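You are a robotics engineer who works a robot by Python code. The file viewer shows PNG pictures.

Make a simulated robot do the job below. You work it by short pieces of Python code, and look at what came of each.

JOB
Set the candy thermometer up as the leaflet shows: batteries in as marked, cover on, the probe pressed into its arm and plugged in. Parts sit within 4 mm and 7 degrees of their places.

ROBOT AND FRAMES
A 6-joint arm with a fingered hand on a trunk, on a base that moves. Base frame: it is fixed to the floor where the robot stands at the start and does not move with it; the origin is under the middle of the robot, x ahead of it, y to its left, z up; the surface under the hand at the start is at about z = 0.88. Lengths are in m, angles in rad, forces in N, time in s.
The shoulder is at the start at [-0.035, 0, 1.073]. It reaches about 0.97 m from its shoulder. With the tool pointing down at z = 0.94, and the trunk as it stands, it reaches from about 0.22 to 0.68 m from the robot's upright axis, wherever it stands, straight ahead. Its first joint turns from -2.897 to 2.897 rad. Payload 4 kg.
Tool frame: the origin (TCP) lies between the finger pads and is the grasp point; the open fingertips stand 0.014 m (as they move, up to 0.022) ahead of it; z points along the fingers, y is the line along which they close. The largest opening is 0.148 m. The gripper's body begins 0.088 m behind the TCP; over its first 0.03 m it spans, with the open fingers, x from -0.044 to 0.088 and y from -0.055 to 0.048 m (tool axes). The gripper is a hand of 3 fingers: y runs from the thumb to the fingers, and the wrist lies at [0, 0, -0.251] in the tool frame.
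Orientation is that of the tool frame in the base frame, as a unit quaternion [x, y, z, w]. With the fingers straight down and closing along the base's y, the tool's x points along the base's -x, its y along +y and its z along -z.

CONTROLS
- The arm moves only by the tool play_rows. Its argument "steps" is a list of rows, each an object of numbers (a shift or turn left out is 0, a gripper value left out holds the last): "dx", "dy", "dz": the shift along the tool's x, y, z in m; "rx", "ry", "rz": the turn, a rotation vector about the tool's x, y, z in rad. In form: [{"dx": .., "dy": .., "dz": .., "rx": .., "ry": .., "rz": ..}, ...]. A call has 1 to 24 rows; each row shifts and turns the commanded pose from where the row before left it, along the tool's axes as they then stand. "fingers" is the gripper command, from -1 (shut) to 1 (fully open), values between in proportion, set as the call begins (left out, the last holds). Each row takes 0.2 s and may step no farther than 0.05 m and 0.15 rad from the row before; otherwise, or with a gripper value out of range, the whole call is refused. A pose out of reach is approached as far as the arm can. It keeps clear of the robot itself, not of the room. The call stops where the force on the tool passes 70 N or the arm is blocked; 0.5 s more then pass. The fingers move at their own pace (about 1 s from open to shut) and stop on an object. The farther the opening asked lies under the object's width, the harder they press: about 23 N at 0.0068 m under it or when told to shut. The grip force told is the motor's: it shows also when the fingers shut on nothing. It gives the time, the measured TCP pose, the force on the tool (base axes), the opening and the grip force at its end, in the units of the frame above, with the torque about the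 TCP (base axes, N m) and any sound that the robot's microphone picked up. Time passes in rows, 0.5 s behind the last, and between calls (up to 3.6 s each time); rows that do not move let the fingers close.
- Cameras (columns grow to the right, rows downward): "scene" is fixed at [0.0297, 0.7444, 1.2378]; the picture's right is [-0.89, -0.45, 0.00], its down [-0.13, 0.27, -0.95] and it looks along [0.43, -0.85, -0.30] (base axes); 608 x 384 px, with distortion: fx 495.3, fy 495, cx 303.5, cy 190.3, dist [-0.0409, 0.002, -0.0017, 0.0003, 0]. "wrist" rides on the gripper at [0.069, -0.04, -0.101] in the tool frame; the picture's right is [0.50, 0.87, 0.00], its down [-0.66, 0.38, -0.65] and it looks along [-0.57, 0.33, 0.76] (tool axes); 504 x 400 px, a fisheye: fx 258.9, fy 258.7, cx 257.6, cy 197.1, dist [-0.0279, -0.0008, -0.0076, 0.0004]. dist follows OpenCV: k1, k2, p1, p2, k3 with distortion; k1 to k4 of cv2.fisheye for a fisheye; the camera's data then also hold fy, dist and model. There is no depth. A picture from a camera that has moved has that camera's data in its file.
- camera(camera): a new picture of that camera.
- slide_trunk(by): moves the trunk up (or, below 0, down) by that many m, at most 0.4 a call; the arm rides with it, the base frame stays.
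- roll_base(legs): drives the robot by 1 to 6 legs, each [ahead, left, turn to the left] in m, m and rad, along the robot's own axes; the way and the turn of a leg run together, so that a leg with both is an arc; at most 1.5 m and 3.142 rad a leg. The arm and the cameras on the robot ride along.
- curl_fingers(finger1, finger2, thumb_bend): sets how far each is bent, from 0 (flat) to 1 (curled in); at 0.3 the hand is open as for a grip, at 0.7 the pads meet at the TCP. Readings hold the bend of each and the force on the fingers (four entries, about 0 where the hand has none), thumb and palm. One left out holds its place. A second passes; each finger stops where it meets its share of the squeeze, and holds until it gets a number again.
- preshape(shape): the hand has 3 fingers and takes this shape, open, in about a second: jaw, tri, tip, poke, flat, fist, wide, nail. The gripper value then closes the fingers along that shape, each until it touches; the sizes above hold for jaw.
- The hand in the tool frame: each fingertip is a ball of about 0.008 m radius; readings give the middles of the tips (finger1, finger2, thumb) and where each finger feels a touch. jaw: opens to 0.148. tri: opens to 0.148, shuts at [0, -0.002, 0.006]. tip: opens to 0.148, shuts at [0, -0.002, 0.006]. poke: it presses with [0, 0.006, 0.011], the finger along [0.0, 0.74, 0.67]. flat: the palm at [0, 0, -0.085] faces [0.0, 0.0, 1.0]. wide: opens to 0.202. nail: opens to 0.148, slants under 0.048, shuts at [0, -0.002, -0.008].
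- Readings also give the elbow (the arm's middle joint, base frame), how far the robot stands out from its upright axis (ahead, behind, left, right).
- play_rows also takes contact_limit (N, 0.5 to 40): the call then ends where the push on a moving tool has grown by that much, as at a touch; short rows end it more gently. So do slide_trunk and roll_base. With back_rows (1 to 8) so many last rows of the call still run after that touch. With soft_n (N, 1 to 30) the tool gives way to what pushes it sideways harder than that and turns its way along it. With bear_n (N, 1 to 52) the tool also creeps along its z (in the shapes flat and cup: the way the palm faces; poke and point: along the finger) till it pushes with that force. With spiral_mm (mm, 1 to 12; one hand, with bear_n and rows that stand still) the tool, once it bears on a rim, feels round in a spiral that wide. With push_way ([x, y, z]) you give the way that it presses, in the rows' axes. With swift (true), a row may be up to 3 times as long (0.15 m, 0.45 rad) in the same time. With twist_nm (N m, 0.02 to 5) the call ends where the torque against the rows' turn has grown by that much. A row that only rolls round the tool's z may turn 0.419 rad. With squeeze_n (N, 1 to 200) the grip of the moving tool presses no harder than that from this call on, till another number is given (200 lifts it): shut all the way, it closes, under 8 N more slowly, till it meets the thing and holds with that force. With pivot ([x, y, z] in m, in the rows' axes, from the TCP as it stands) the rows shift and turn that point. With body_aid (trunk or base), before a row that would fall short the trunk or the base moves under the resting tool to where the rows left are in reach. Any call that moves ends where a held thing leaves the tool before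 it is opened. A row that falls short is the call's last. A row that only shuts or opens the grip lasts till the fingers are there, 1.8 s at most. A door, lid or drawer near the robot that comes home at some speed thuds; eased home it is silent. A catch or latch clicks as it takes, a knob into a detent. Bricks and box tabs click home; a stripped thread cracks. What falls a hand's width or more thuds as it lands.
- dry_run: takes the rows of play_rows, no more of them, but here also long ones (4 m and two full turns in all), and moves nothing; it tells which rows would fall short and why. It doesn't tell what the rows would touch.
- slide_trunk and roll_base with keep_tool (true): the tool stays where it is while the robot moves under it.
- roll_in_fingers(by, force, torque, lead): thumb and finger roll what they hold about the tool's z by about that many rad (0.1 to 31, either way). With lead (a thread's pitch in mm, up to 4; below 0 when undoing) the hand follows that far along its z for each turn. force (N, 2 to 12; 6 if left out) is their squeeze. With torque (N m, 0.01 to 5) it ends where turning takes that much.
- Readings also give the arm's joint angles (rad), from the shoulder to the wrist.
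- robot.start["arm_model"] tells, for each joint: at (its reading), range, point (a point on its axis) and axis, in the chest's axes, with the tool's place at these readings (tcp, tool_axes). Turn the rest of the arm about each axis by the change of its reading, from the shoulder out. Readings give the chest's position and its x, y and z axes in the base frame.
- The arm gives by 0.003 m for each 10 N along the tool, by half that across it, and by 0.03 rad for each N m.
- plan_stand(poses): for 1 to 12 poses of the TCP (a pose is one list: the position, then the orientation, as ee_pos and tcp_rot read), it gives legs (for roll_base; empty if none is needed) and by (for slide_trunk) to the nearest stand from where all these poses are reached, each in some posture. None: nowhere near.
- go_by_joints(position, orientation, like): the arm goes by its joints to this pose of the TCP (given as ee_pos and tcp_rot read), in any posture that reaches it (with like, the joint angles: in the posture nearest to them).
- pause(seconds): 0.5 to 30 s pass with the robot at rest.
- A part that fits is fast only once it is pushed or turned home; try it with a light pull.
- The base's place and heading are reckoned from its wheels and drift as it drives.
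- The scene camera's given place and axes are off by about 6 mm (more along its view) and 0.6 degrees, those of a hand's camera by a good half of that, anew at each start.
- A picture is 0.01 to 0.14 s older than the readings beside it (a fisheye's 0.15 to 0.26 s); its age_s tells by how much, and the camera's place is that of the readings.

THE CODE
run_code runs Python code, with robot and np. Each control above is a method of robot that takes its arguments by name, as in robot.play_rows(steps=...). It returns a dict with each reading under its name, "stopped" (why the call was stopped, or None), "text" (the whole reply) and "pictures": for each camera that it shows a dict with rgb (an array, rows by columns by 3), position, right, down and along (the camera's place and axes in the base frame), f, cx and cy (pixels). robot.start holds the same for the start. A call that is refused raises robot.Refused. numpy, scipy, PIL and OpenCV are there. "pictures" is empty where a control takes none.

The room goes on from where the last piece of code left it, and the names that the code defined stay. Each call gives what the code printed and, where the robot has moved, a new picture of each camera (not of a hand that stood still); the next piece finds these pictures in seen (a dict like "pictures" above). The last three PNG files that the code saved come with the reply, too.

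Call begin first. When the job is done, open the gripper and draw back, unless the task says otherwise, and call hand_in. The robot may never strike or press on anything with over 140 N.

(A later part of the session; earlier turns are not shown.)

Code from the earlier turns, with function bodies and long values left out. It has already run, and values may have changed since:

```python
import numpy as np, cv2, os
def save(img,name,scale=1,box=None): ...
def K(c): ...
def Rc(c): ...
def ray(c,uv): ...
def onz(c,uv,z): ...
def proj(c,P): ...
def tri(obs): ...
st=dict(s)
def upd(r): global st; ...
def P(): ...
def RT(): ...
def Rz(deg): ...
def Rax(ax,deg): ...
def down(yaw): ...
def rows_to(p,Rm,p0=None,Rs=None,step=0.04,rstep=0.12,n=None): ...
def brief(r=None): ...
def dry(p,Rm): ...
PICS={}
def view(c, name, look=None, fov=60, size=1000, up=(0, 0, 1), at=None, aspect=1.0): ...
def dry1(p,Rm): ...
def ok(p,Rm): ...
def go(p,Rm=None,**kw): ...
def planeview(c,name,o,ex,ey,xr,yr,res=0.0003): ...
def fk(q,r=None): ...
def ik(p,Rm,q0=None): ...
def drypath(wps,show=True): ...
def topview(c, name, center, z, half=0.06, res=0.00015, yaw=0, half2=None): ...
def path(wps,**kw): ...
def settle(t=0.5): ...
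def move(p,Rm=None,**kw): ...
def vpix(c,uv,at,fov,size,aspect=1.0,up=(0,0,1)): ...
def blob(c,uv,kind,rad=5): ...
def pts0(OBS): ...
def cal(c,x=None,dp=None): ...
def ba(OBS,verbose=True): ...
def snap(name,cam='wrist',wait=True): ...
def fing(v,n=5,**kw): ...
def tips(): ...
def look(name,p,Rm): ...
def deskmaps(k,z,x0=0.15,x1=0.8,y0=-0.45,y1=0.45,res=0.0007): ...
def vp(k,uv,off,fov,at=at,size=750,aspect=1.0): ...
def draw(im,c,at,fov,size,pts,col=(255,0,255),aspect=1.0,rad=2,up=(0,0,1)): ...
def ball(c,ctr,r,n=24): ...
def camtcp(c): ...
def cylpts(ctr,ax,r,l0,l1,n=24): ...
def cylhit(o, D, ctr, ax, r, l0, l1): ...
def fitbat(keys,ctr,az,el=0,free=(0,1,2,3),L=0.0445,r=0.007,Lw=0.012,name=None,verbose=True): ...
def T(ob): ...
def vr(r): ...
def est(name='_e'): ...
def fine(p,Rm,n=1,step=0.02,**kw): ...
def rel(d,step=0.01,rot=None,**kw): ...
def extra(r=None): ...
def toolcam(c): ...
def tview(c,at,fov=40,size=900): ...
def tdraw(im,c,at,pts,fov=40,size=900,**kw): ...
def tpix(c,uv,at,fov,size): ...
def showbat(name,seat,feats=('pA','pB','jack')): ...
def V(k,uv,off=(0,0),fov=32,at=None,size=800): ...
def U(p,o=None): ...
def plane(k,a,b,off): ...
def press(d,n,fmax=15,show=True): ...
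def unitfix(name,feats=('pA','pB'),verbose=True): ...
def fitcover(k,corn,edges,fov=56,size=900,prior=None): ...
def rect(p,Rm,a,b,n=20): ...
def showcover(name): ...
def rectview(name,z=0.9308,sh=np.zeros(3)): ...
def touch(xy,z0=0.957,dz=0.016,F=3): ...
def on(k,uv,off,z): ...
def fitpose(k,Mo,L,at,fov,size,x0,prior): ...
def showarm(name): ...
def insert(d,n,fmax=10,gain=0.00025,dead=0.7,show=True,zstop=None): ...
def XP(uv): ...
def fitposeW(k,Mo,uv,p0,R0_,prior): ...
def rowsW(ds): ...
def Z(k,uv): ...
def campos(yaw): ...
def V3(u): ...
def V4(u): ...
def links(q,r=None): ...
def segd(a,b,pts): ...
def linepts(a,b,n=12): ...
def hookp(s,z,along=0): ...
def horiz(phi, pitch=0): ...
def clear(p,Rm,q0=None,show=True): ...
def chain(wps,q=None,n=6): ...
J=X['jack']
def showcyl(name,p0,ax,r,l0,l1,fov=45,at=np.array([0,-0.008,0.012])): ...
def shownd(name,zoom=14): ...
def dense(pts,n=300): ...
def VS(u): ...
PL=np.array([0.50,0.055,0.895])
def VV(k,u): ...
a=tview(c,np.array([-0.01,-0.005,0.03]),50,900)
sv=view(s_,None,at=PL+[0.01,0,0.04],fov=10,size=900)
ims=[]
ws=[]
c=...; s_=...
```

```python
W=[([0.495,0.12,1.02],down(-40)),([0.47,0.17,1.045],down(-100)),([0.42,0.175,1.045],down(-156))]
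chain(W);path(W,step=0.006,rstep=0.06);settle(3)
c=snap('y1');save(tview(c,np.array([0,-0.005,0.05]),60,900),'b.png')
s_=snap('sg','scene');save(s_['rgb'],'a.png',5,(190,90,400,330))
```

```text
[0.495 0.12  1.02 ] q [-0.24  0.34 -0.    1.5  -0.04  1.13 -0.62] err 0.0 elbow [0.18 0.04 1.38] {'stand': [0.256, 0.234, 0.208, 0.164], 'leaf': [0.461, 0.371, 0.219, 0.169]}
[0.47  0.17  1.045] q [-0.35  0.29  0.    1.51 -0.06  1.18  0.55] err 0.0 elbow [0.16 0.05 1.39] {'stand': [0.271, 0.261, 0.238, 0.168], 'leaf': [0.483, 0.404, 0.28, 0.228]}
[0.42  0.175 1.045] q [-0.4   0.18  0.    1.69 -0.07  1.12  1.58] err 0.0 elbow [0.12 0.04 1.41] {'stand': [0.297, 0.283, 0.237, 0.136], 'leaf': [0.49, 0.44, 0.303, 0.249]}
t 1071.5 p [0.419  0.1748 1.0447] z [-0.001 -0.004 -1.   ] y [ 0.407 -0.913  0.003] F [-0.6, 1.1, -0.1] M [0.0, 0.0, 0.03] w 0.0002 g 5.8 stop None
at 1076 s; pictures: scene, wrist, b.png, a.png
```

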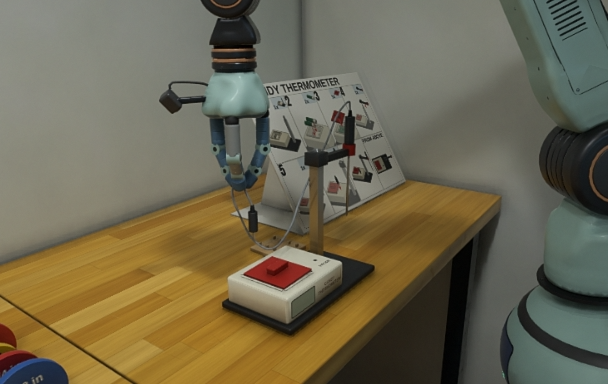

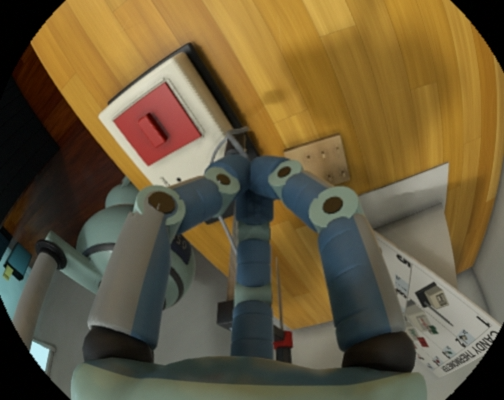

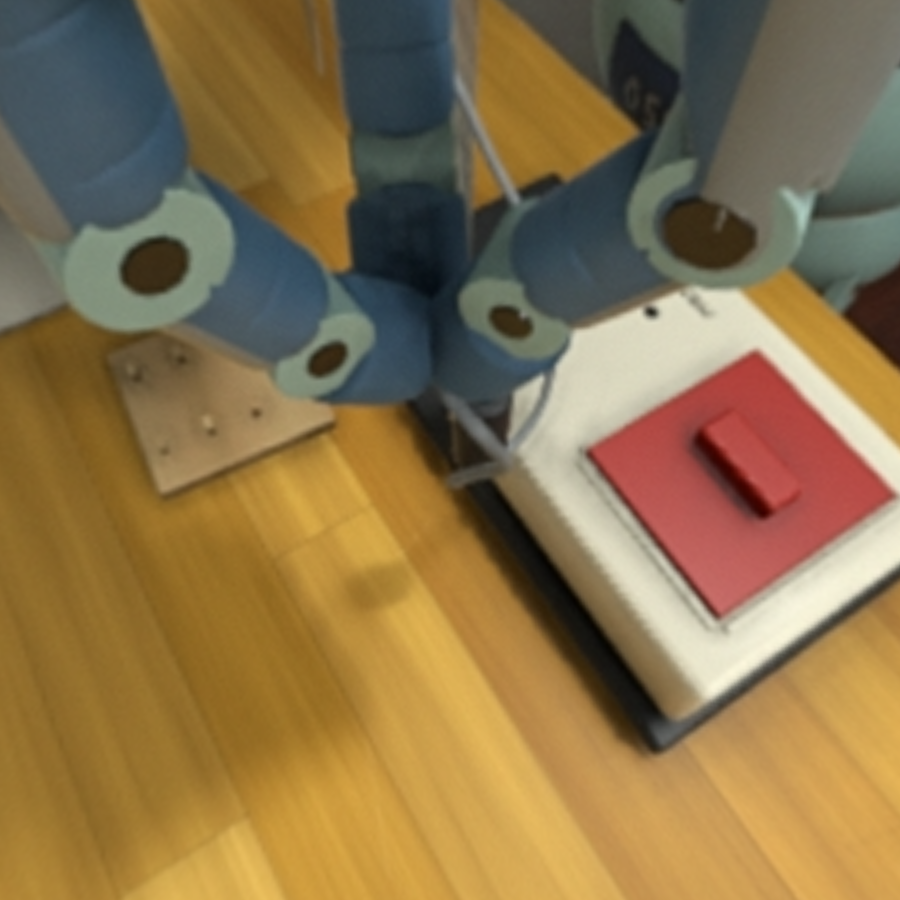

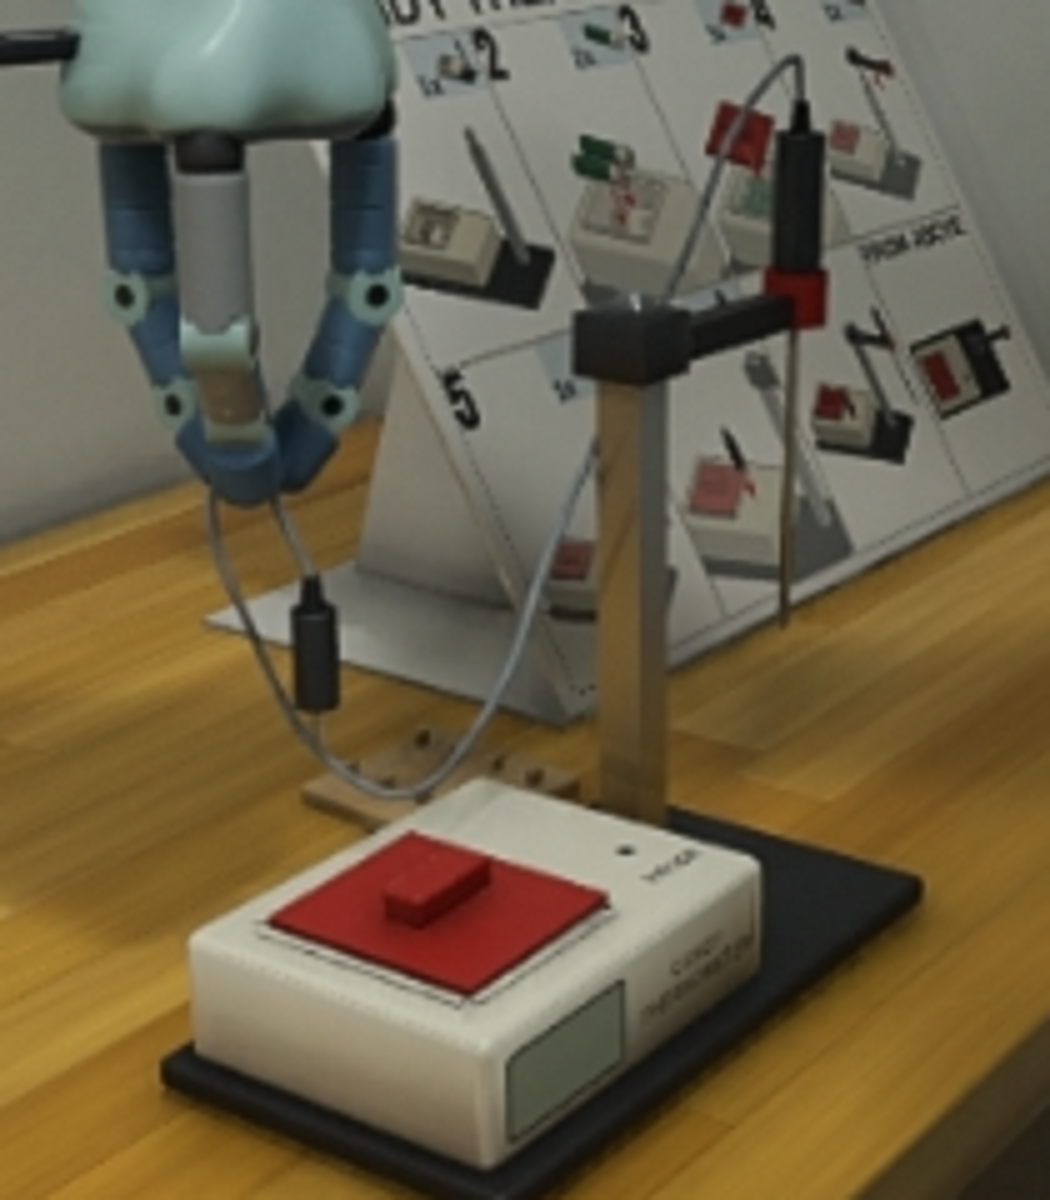

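```python
path([([0.36,0.172,1.045],down(-156))],step=0.005);settle(3)
def showpl(name,fov=50):
    c=cal(snap(name));a=view(c,None,at=J+[0.01,0,0.015],fov=fov,size=900)
    av=np.mean([robot.camera(camera='scene')['pictures']['scene']['rgb'].astype(float) for i in range(2)],0).astype(np.uint8)
    b=cv2.resize(av[170:295,250:350],None,fx=7.2,fy=7.2,interpolation=cv2.INTER_CUBIC)
    save(np.hstack([a,b]),'a.png');PICS[name+'s']=av
showpl('y2')
```

```text
t 1079.0 p [0.361  0.1732 1.0444] z [-0.001 -0.004 -1.   ] y [ 0.407 -0.913  0.003] F [-1.1, -1.1, 0.2] M [-0.01, -0.03, 0.01] w 0.0002 g 6.1 stop None
at 1083 s; pictures: scene, wrist, a.png
```

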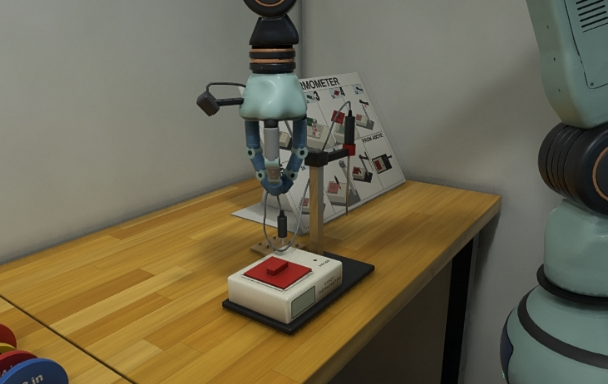

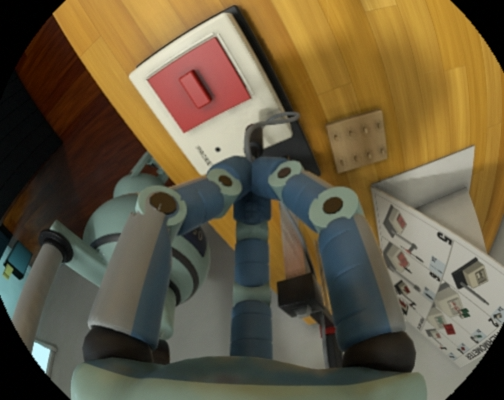

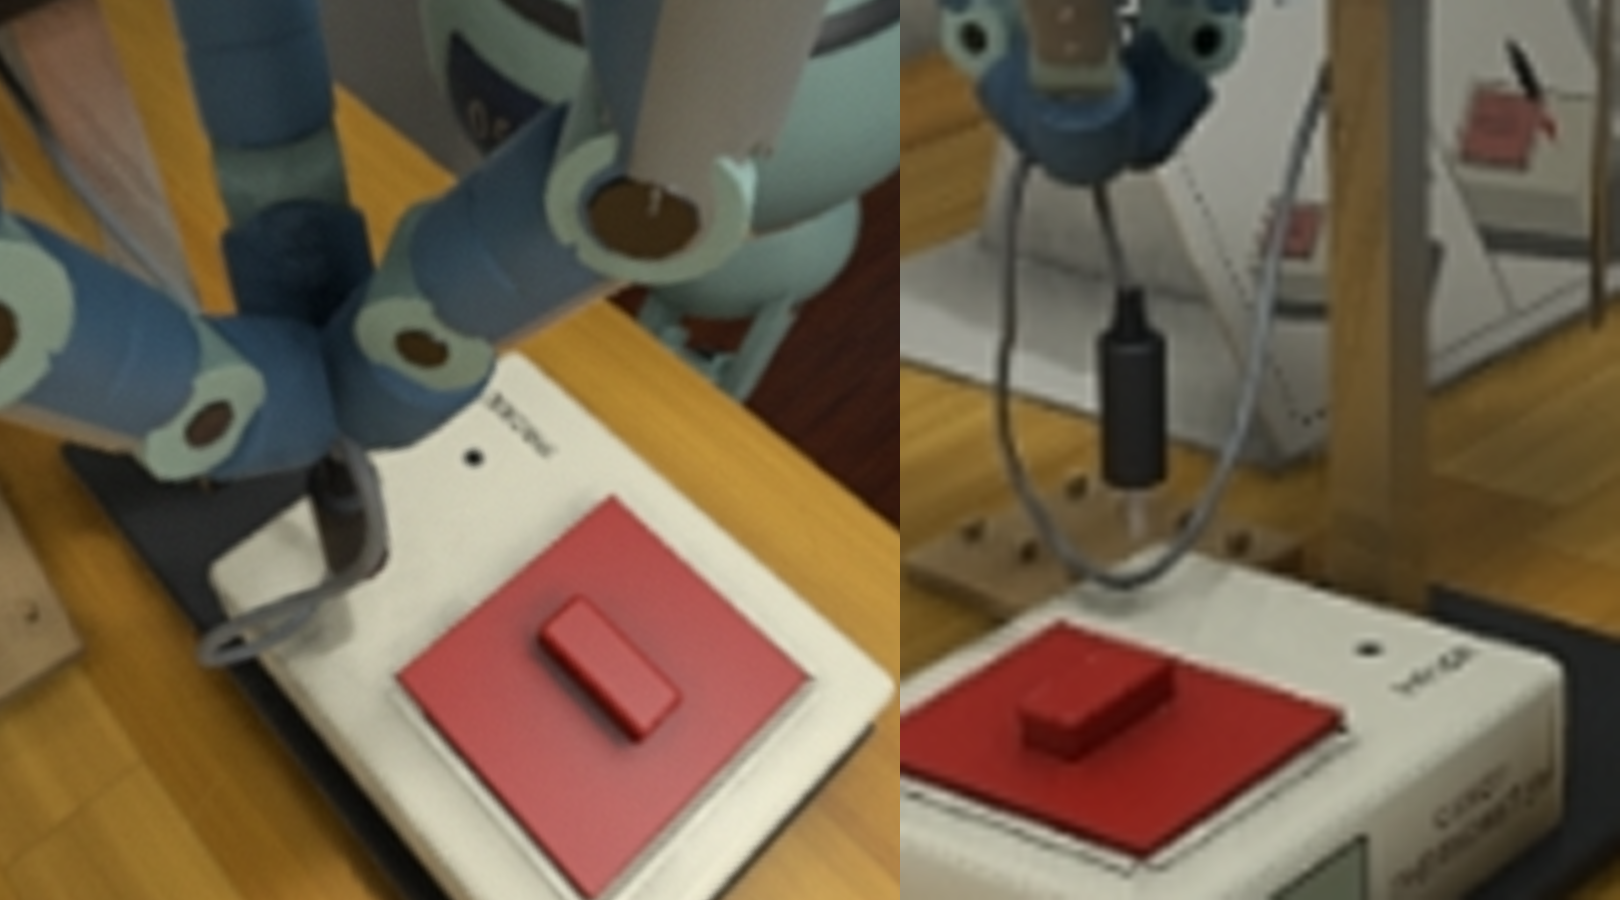

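```python
SC=PICS['sg']
def plugpos(name,wj,wb,sj,sb,st_,fov=50):
    c=cal(PICS[name]);at_=J+[0.01,0,0.015]
    ow=vpix(c,wj,at_,fov,900)-proj(c,J) if wj is not None else np.zeros(2)
    S=lambda u:(np.array(u,float)-[900,0]+0.5)/7.2-0.5+[250,170]
    os_=S(sj)-proj(SC,J)
    b,res=tri([(c,vpix(c,wb,at_,fov,900)-ow),(SC,S(sb)-os_)])
    d=ray(SC,S(st_)-os_);t=SC['position']+d*((b-SC['position'])[:2]@d[:2])/(d[:2]@d[:2])
    p,Rt=camtcp(PICS[name])
    print('offs',ow.round(1),os_.round(1),'body bottom - J',(b-J).round(4),res,'tip - J',(t-J).round(4),'tip - tcp',(t-p).round(4));return t
t=plugpos('y2',(473,457),(355,552),(1368,650),(1133,478),(1137,541))
```

```text
offs [ 0.5 -0.4] [3.4 0.8] body bottom - J [0.0489 0.0068 0.0306] [array([ 0.1, -0.3]), array([ 0.2, -0.1])] tip - J [0.0486 0.0067 0.0167] tip - tcp [-0.0054 -0.007  -0.0969]
at 1083 s; pictures: none, as the robot has not moved
```

```python
rel([-0.0486,-0.0067,-0.007],step=0.004,contact_limit=3);settle(4)
showpl('y3',35)
```

```text
t 1085.6 p [0.3101 0.1688 1.0373] z [-0.001 -0.004 -1.   ] y [ 0.407 -0.913  0.003] F [-0.4, -0.4, 0.5] M [0.01, 0.0, -0.01] w 0.0002 g 6.1 stop None
at 1090 s; pictures: scene, wrist, a.png
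```

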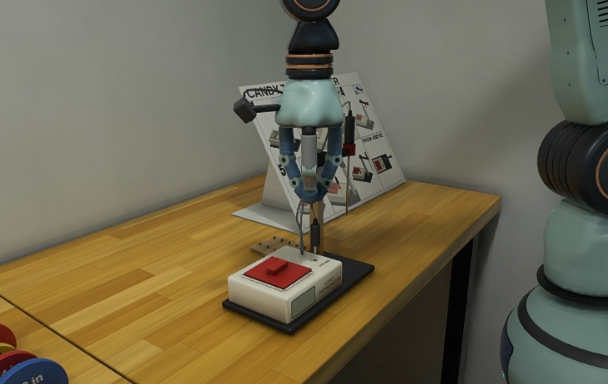

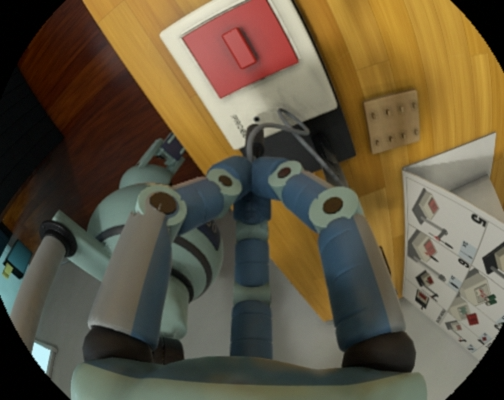

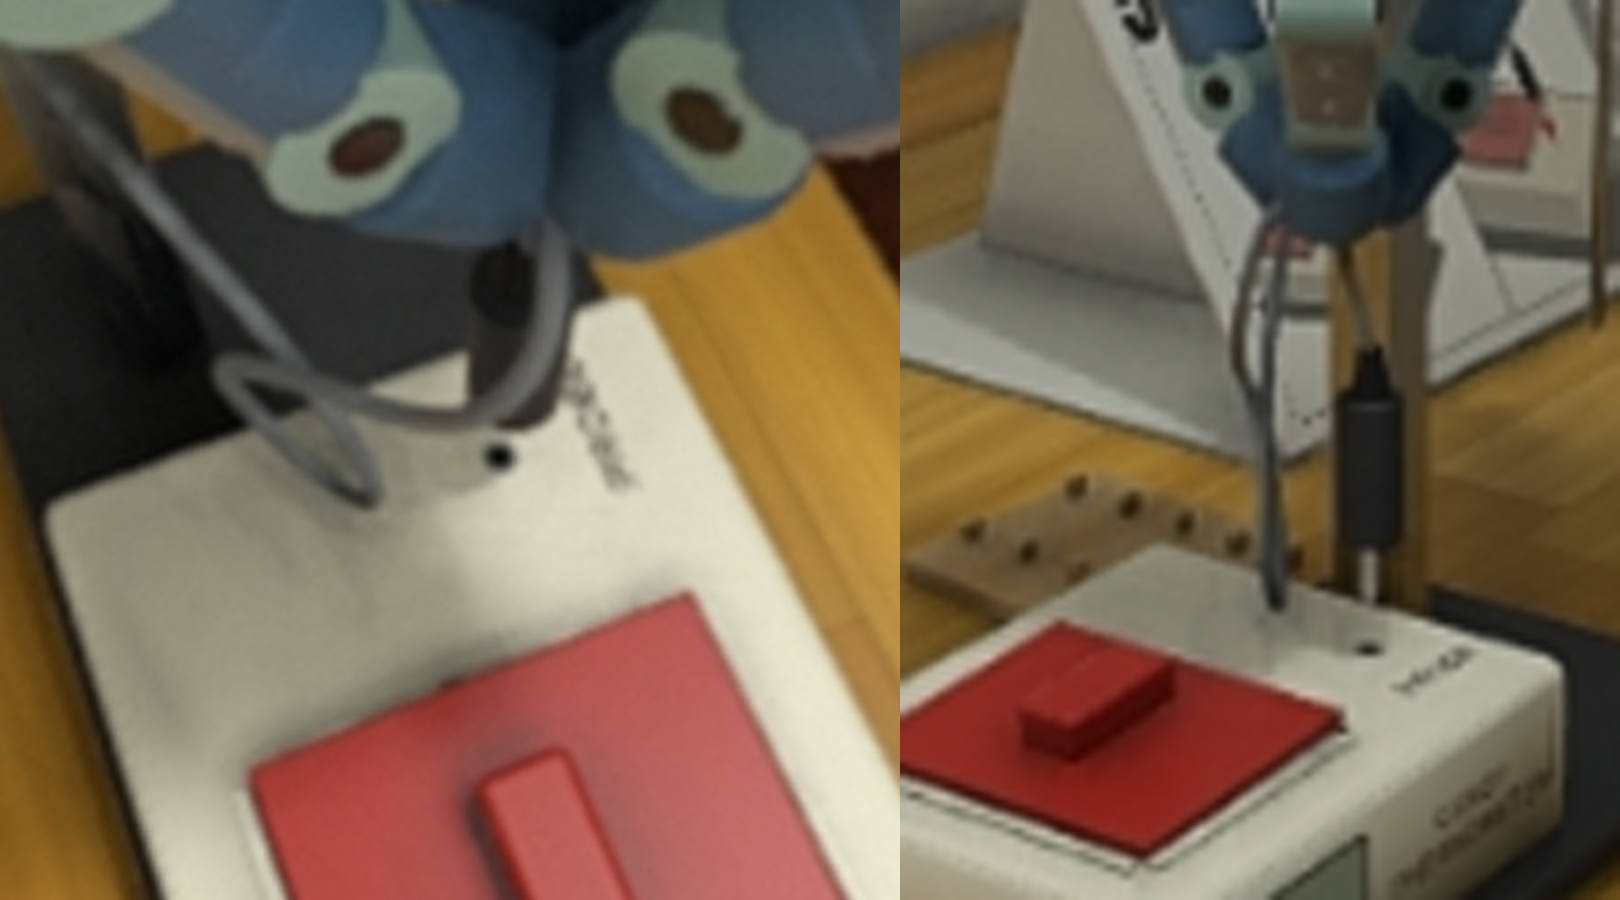

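```python
c=cal(PICS['y3']);t=plugpos('y3',(499,457),(511,387),(1368,650),(1370,541),(1370,604),fov=35)
at_=J+[0,0,0.015];im=view(c,None,at=at_,fov=14,size=900)
im=np.clip((im/255.)**0.6*255,0,255).astype(np.uint8)
ow=vpix(c,(499,457),J+[0.01,0,0.015],35,900)-proj(c,J);c_=dict(c);c_['cx']=c['cx']+ow[0];c_['cy']=c['cy']+ow[1]
im=view(c_,None,at=at_,fov=16,size=900);im=np.clip((im/255.)**0.6*255,0,255).astype(np.uint8)
draw(im,c_,at_,16,900,cylpts(t,[0,0,1],0.0065,0.0135,0.0435));draw(im,c_,at_,16,900,cylpts(J,[0,0,1],0.0025,0,0,8),col=(0,255,255));save(im,'a.png')
```

```text
offs [0.9 0.1] [3.4 0.8] body bottom - J [-0.0007  0.0003  0.024 ] [array([ 0.1, -0.4]), array([ 0.2, -0.1])] tip - J [-0.0006  0.0004  0.0103] tip - tcp [-0.0045 -0.0075 -0.0976]
at 1090 s; pictures: a.png
```

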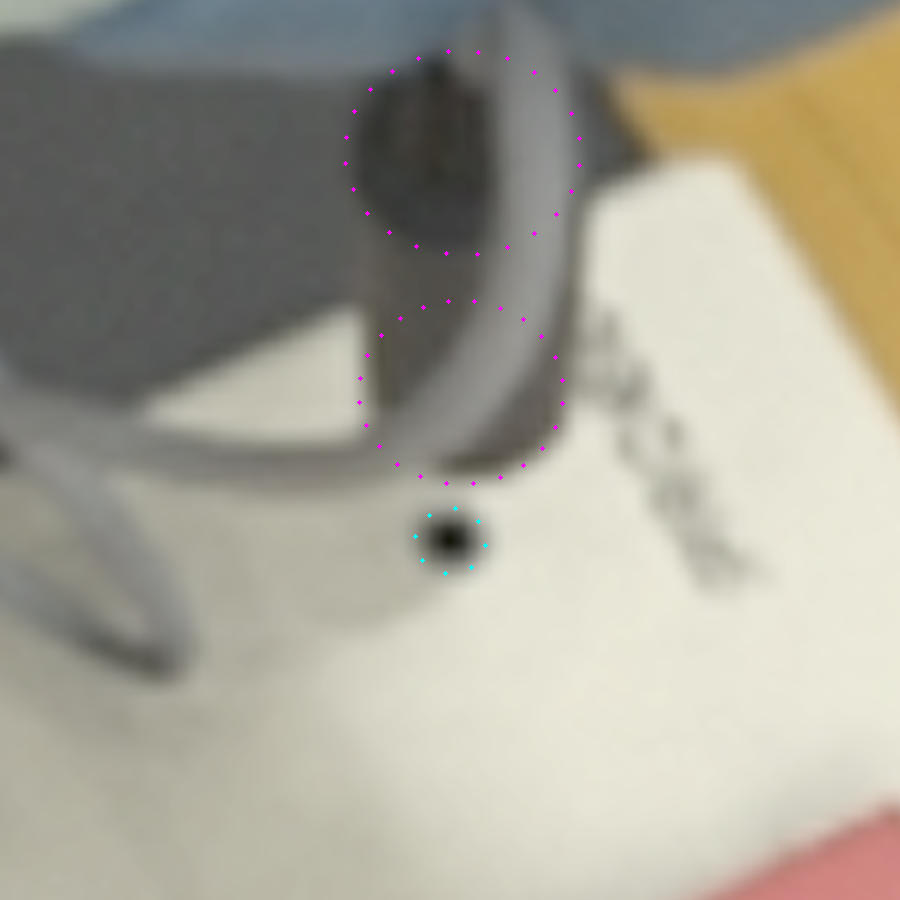

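```python
rel([0.0007,-0.0005,-0.007],step=0.001);settle(3)
def zoompl(name,h):
    c=cal(snap(name));at_=J+[0,0,0.015]
    im=view(c,None,at=at_,fov=16,size=900);im=np.clip((im/255.)**0.6*255,0,255).astype(np.uint8)
    av=np.mean([robot.camera(camera='scene')['pictures']['scene']['rgb'].astype(float) for i in range(3)],0).astype(np.uint8);PICS[name+'s']=av
    b=cv2.resize(av[210:270,290:340],None,fx=15,fy=15,interpolation=cv2.INTER_CUBIC)
    save(np.hstack([im,b]),'a.png');print('tcp',camtcp(PICS[name])[0].round(4))
zoompl('y4',0.003)
```

```text
t 1092.1 p [0.3133 0.1673 1.0296] z [-0.001 -0.004 -1.   ] y [ 0.407 -0.913  0.003] F [-0.3, 0.0, -0.2] M [0.02, -0.05, 0.0] w 0.0002 g 6.0 stop None
tcp [0.3137 0.1697 1.0317]
at 1096 s; pictures: scene, wrist, a.png
```

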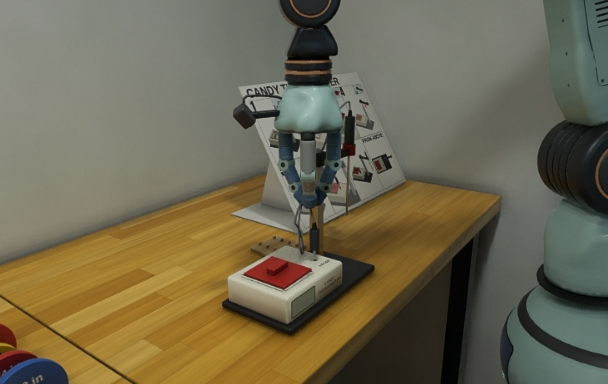

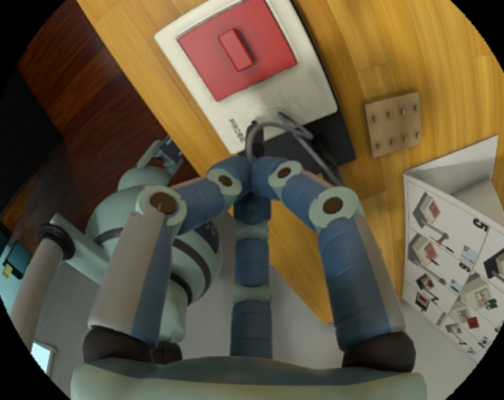

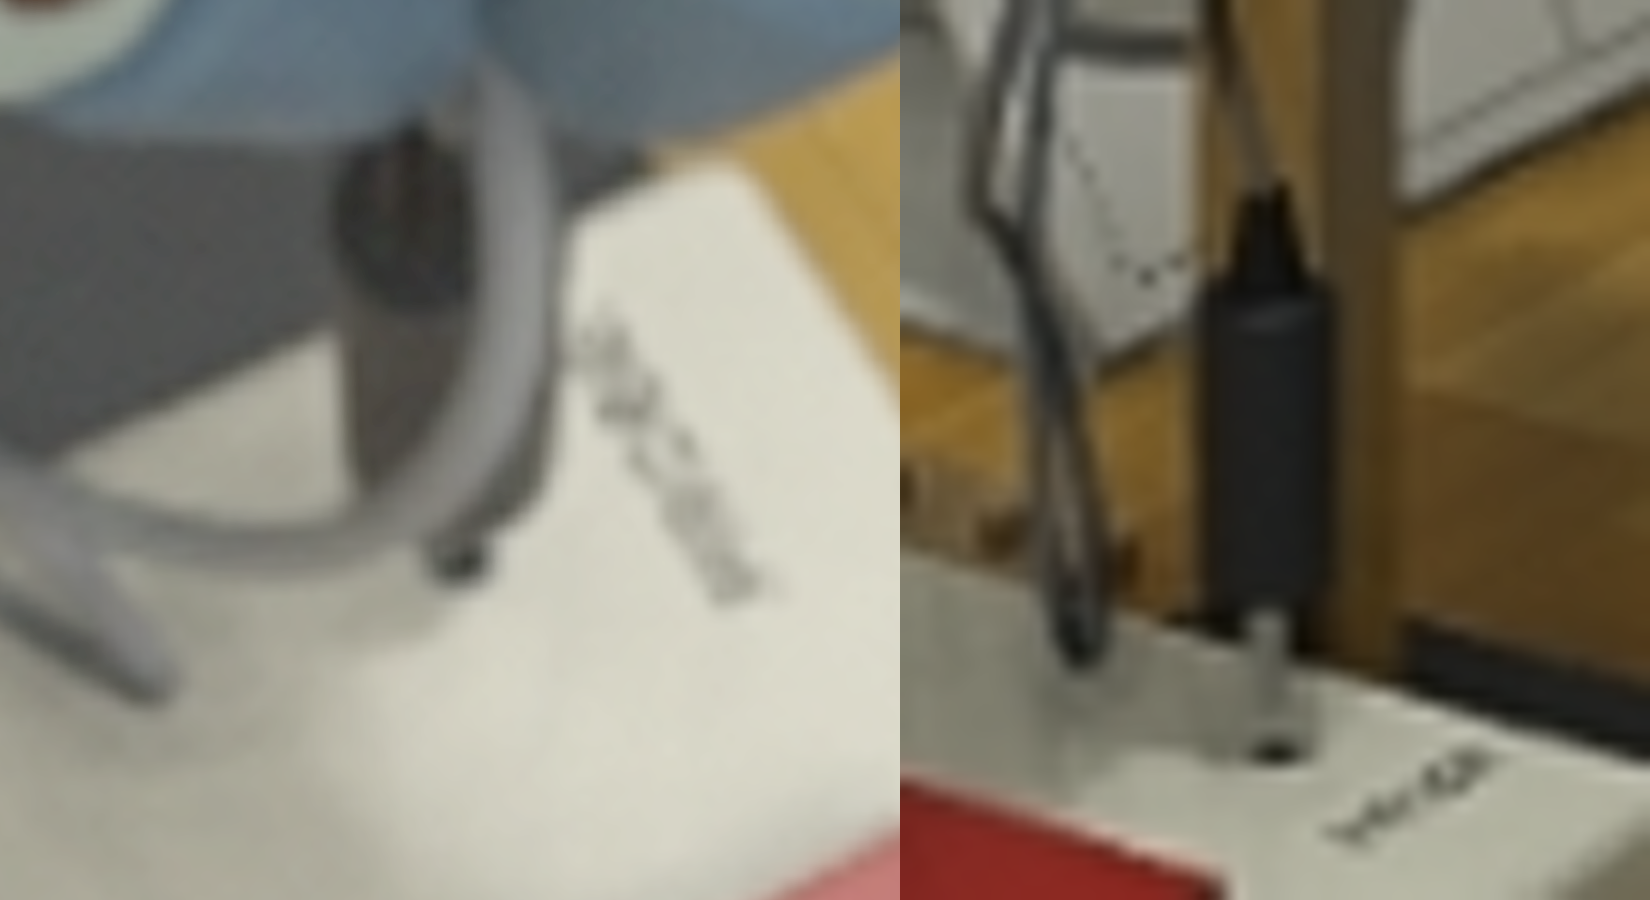

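```python
rel([-0.0006,0.0,-0.001],step=0.001);settle(1)
rel([0,0,-0.006],step=0.0007);settle(2)
zoompl('y5',0.0)
```

```text
t 1096.1 p [0.3134 0.1657 1.0304] z [-0.001 -0.004 -1.   ] y [ 0.407 -0.913  0.003] F [-0.2, -0.2, -1.1] M [-0.03, -0.01, 0.0] w 0.0002 g 6.0 stop None
t 1099.2 p [0.3119 0.1681 1.0234] z [-0.001 -0.004 -1.   ] y [ 0.407 -0.913  0.003] F [0.1, 0.1, -0.7] M [0.01, 0.02, -0.01] w 0.0002 g 5.6 stop None
tcp [0.3123 0.1679 1.0233]
at 1102 s; pictures: scene, wrist, a.png
```

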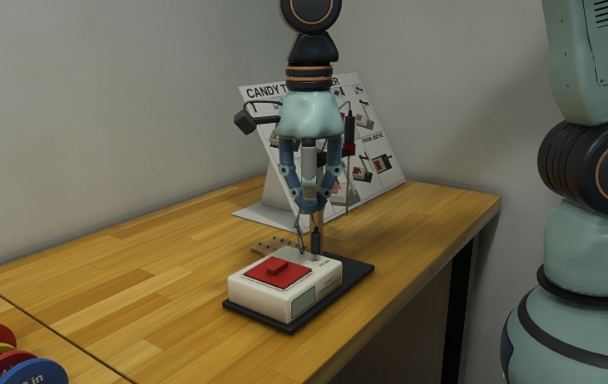

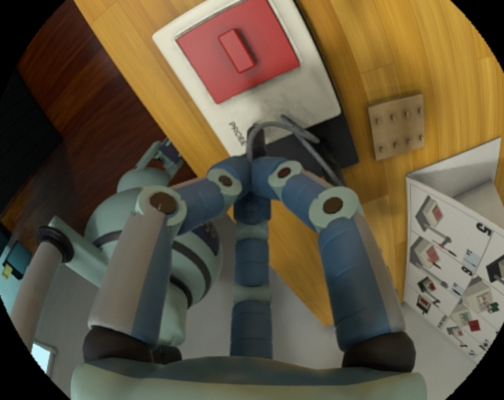

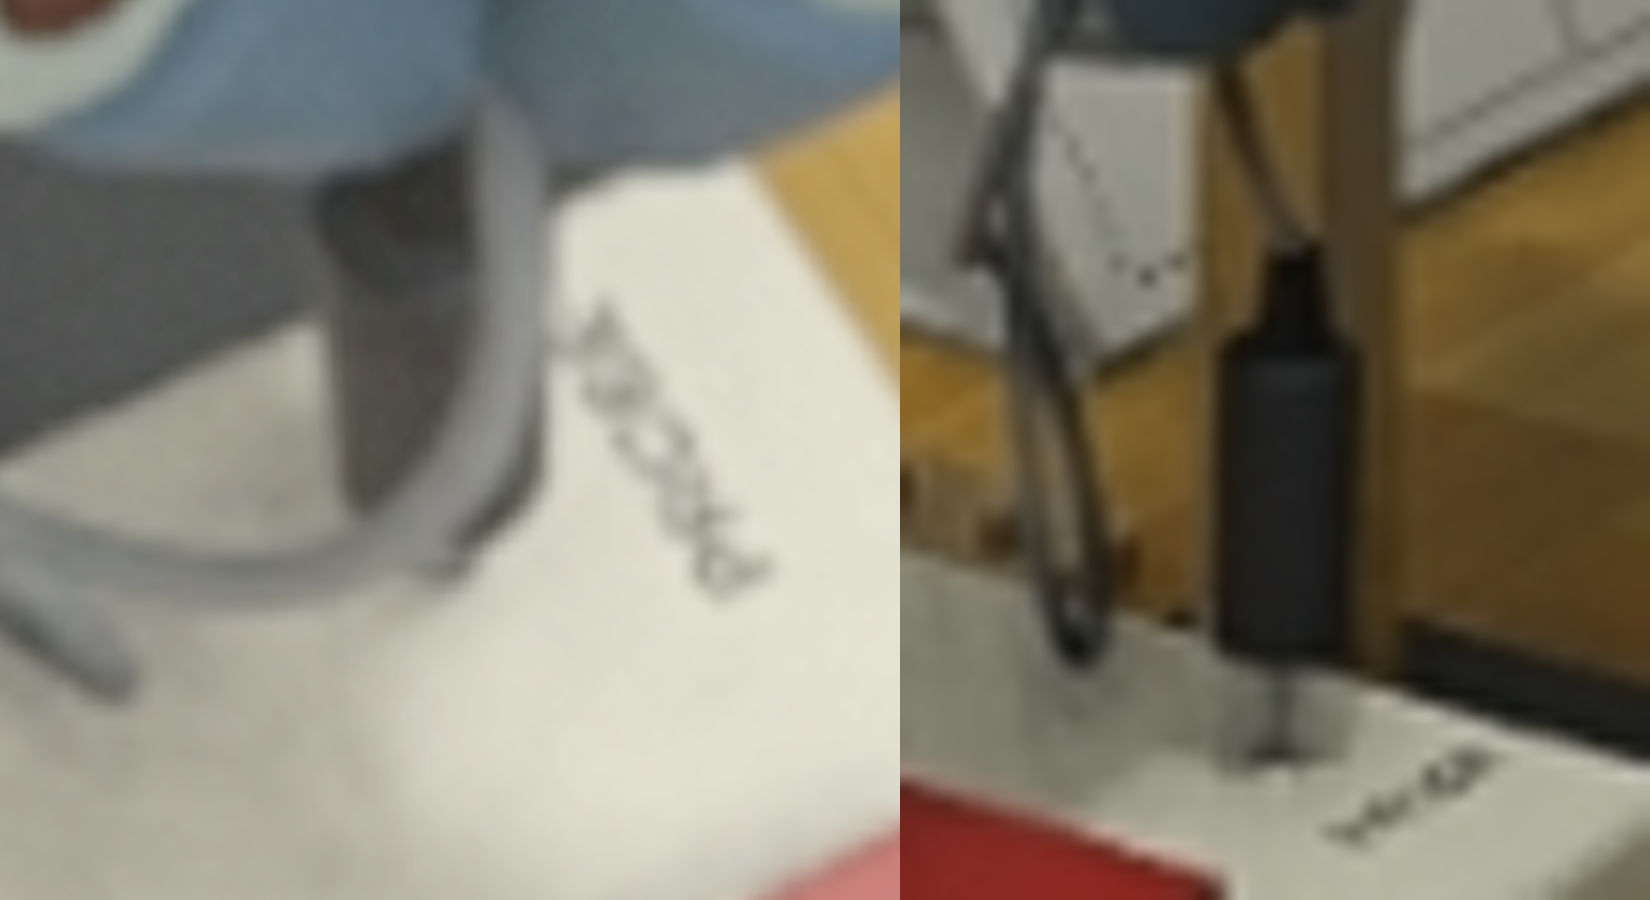

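```python
rel([0.0008,0.0008,-0.005],step=0.0007);settle(2);print([l for l in st['text'].split('\n') if 'heard' in l])
zoompl('y6',0.0)
```

```text
t 1103.3 p [0.3128 0.1681 1.0199] z [-0.001 -0.004 -1.   ] y [ 0.407 -0.913  0.003] F [-0.4, 0.2, 0.1] M [0.01, 0.0, 0.01] w 0.0002 g 5.7 stop None
[]
tcp [0.3136 0.1677 1.019 ]
at 1106 s; pictures: scene, wrist, a.png
```

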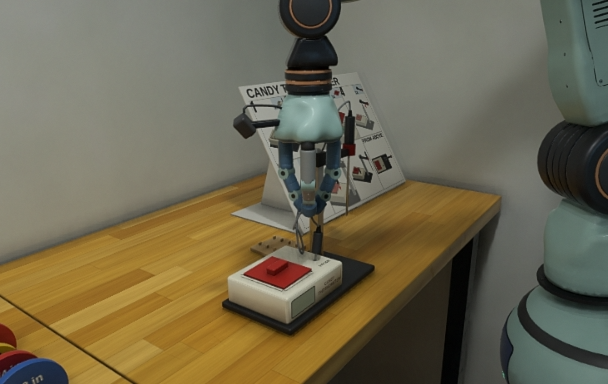

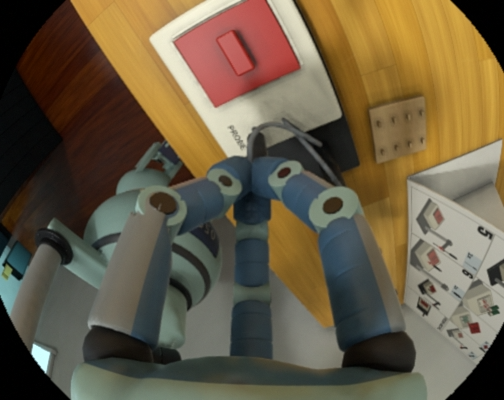

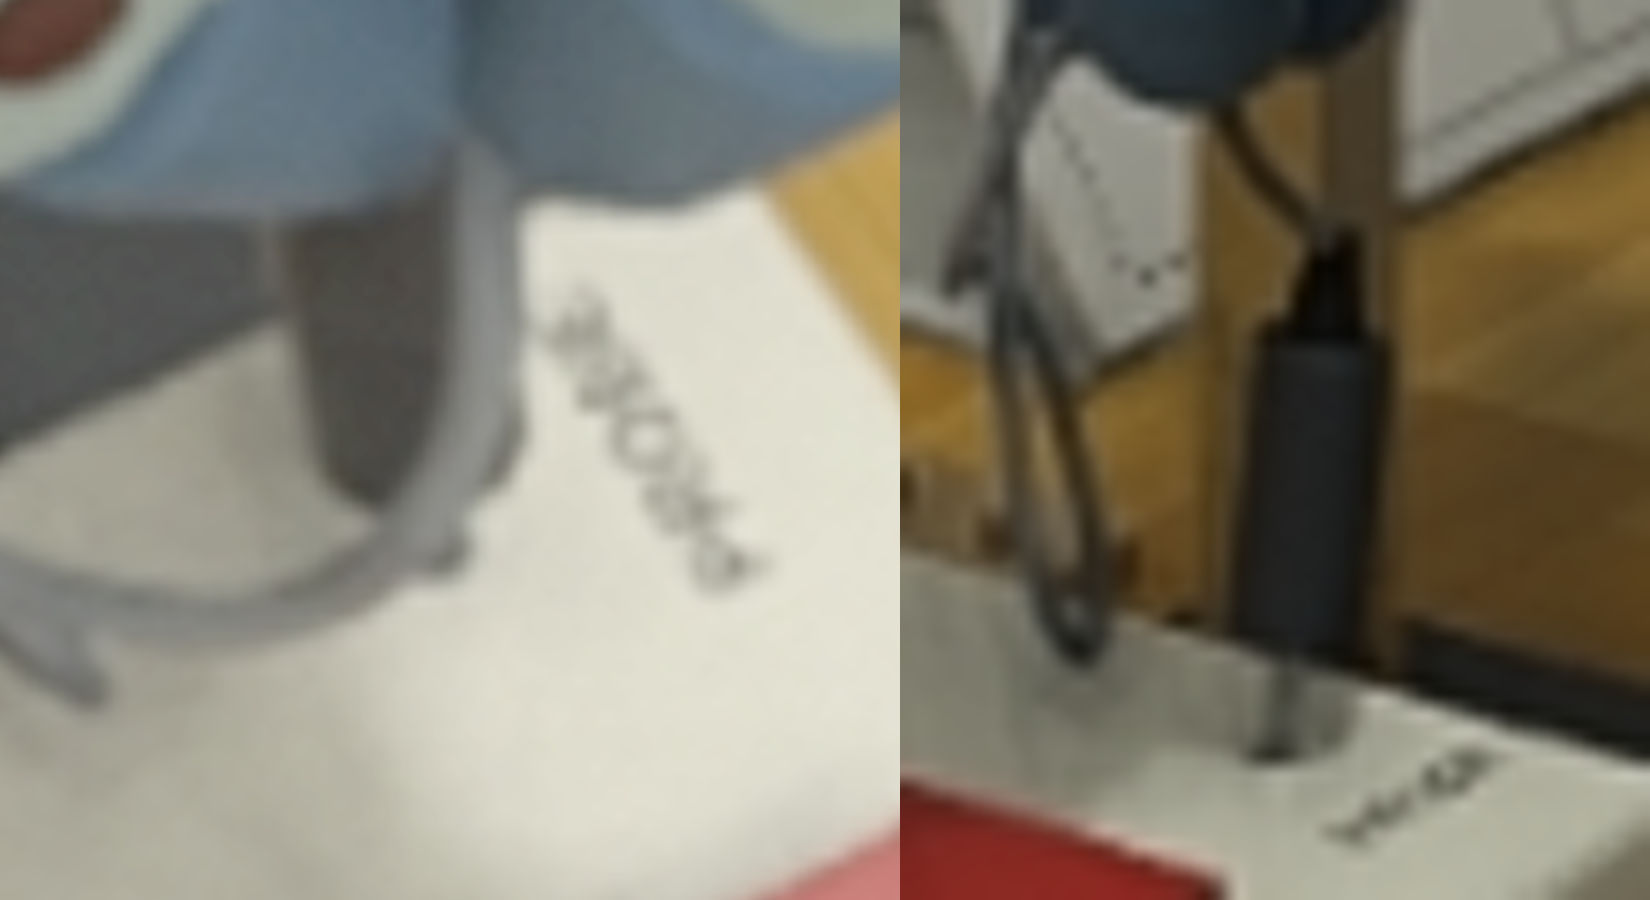

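```python
rel([0,0,0.0075],step=0.001);settle(4)
zoompl('y7',0.0)
```

```text
t 1107.7 p [0.3123 0.1668 1.0259] z [-0.001 -0.004 -1.   ] y [ 0.407 -0.913  0.003] F [-0.2, 0.0, 0.8] M [-0.04, -0.02, 0.0] w 0.0002 g 6.4 stop None
tcp [0.3147 0.17   1.0255]
at 1112 s; pictures: scene, wrist, a.png
```

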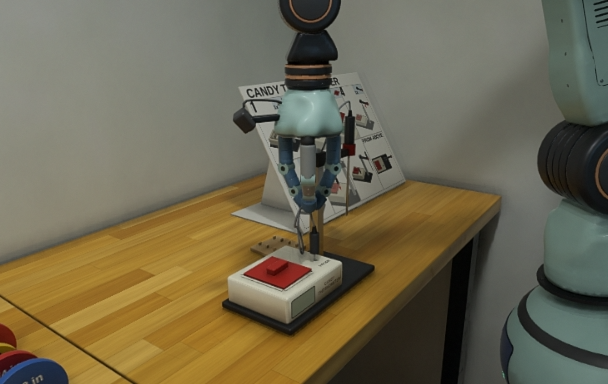

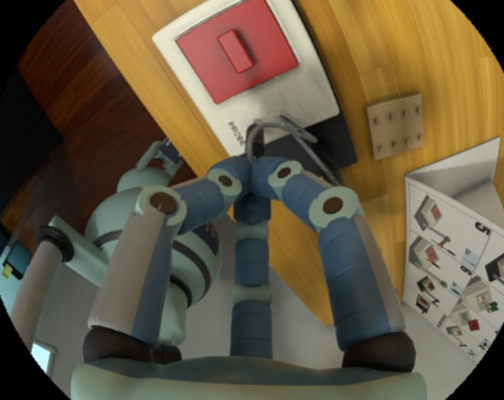

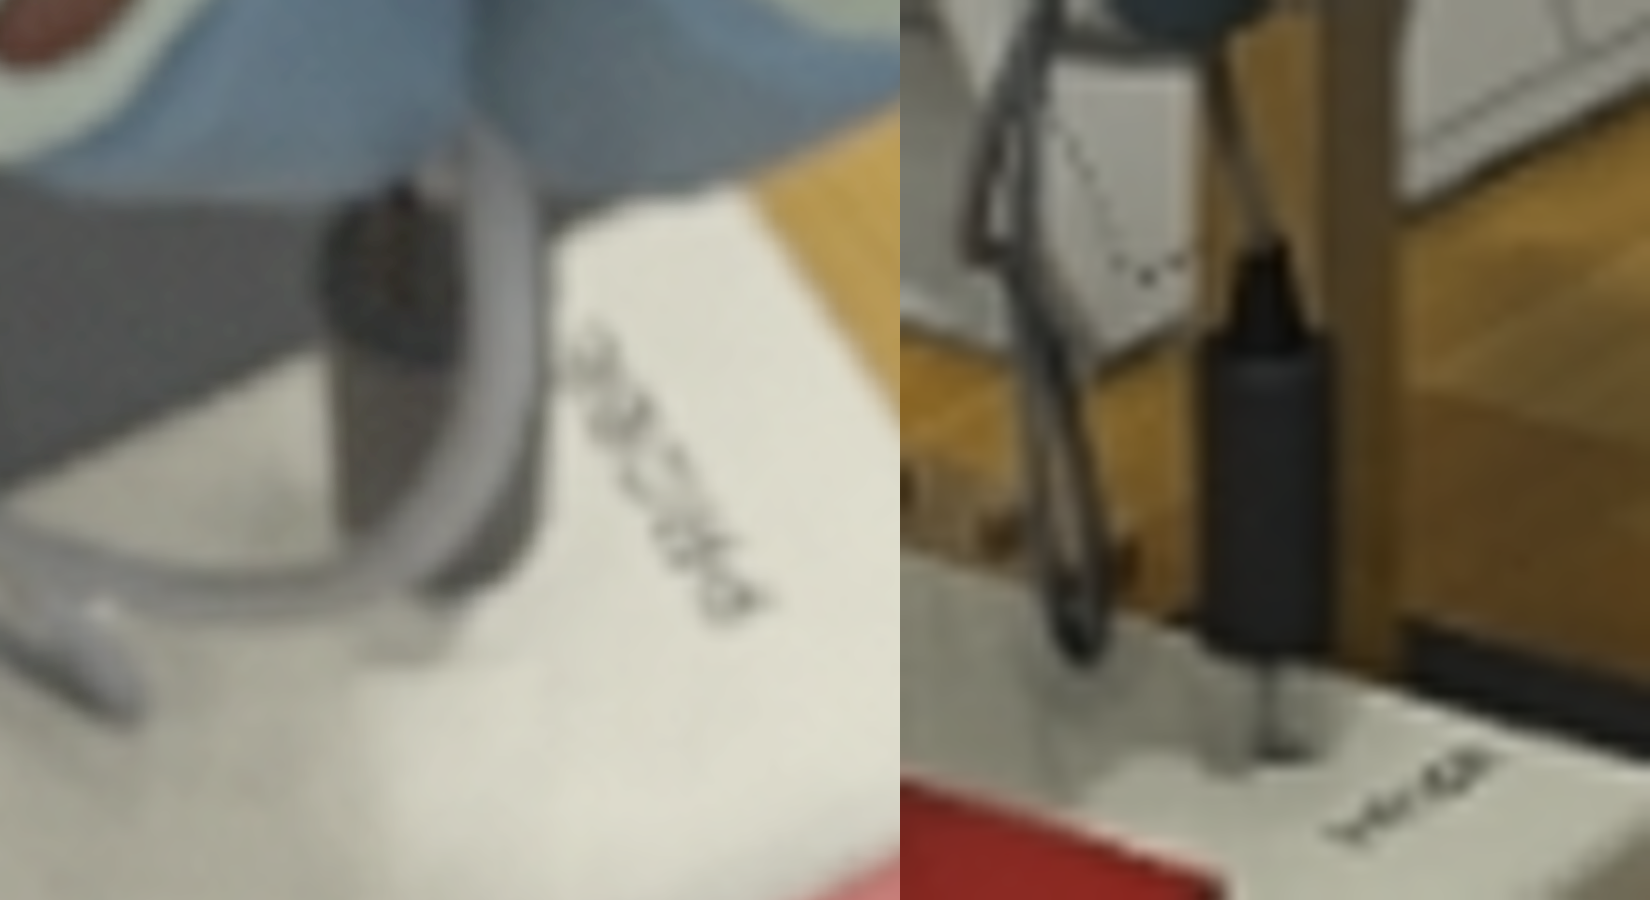

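```python
rel([0,0,0.007],step=0.001);settle(4)
def grab(name,n=4):
    c=snap(name,wait=False);c['rgb']=np.mean([c['rgb'].astype(float)]+[robot.camera(camera='wrist')['pictures']['wrist']['rgb'].astype(float) for i in range(n-1)],0).round().astype(np.uint8)
    PICS[name+'s']=np.mean([robot.camera(camera='scene')['pictures']['scene']['rgb'].astype(float) for i in range(n)],0)
grab('y8')
c=cal(PICS['y8']);at_=J+[0,0,0.012]
im=view(c,None,at=at_,fov=12,size=900);im=np.clip((im/255.)**0.6*255,0,255).astype(np.uint8)
b=cv2.resize(np.clip((PICS['y8s'][228:264,300:330]/255)**0.6*255,0,255).astype(np.uint8),None,fx=25,fy=25,interpolation=cv2.INTER_CUBIC)
save(np.hstack([im,b]),'a.png')
g=PICS['y8s'].mean(2);np.set_printoptions(linewidth=200)
print(np.arange(306,325));print(g[240:264,306:325].round().astype(int))
```

```text
t 1113.9 p [0.3124 0.1691 1.0314] z [-0.001 -0.004 -1.   ] y [ 0.407 -0.913  0.003] F [0.1, -0.6, 0.9] M [-0.01, 0.02, 0.01] w 0.0002 g 6.0 stop None
[306 307 308 309 310 311 312 313 314 315 316 317 318 319 320 321 322 323 324]
[[ 83  85  76  40  28  30  32  32  31  29  27  23  36  54  53  50  50  58  65]
 [ 82  85  76  39  28  30  31  31  31  29  26  22  36  55  53  53  53  58  63]
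 [ 79  83  76  40  28  31  31  32  30  29  26  24  36  53  52  52  52  58  63]
 [ 81  83  72  39  28  30  32  32  31  28  26  23  36  51  51  50  51  57  63]
 [ 77  74  67  38  28  30  32  32  31  29  27  24  35  50  49  49  49  56  61]
 [ 69  71  67  39  29  30  32  31  31  30  28  24  36  49  47  48  49  55  61]
 [ 66  70  66  39  29  31  32  32  31  29  28  25  37  49  47  47  47  55  62]
 [ 60  62  64  39  29  30  32  32  31  30  27  25  35  49  48  46  46  56  63]
 [ 60  61  60  39  28  30  31  31  31  29  27  25  39  52  51  46  47  57  63]
 [ 59  61  62  47  30  28  29  31  30  27  25  28  45  50  49  49  50  57  64]
 [ 58  60  51  47  27  21  39  61  57  26  20  25  45  48  47  48  50  56  62]
 [ 92  62  35  35  21  17  59  97  86  33  18  23  42  46  45  46  46  37  34]
 [103 114 114  91  61  39  63  90  85  32  15  21  39  45  45  46  46  34  24]
 [103 113 113 114 120 117 106  91  87  46  21  21  36  42  42  43  44  35  27]
 [106 113 110 109 116 117 108  92  96  97  80  68  66  52  42  39  39  32  25]
 [110 113 111 110 110 115 108  91  97 122 129 127 130 120  98  72  51  36  23]
 [112 115 112 109 106 113 108  91  96 118 124 131 142 143 146 165 158 120  77]
 [114 113 112 109 107 110 109  99 106 118 123 129 141 145 149 164 167 169 172]
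 [113 113 112 107 106 106 111 115 118 120 124 134 150 158 161 162 162 164 168]
 [114 114 115 108 104 105 113 100  77  76 103 137 160 165 166 163 164 165 167]
 [135 133 127 113 105 110 110  80  43  42  84 138 164 167 168 165 166 168 170]
 [161 158 148 133 123 119 120 123 134 148 159 163 165 168 168 168 170 169 158]
 [166 166 165 162 161 155 153 157 163 165 163 161 165 168 170 171 170 151 143]
 [167 167 167 165 165 164 164 165 165 164 163 163 168 172 171 134 136 118 148]]
at 1118 s; pictures: scene, wrist, a.png
```

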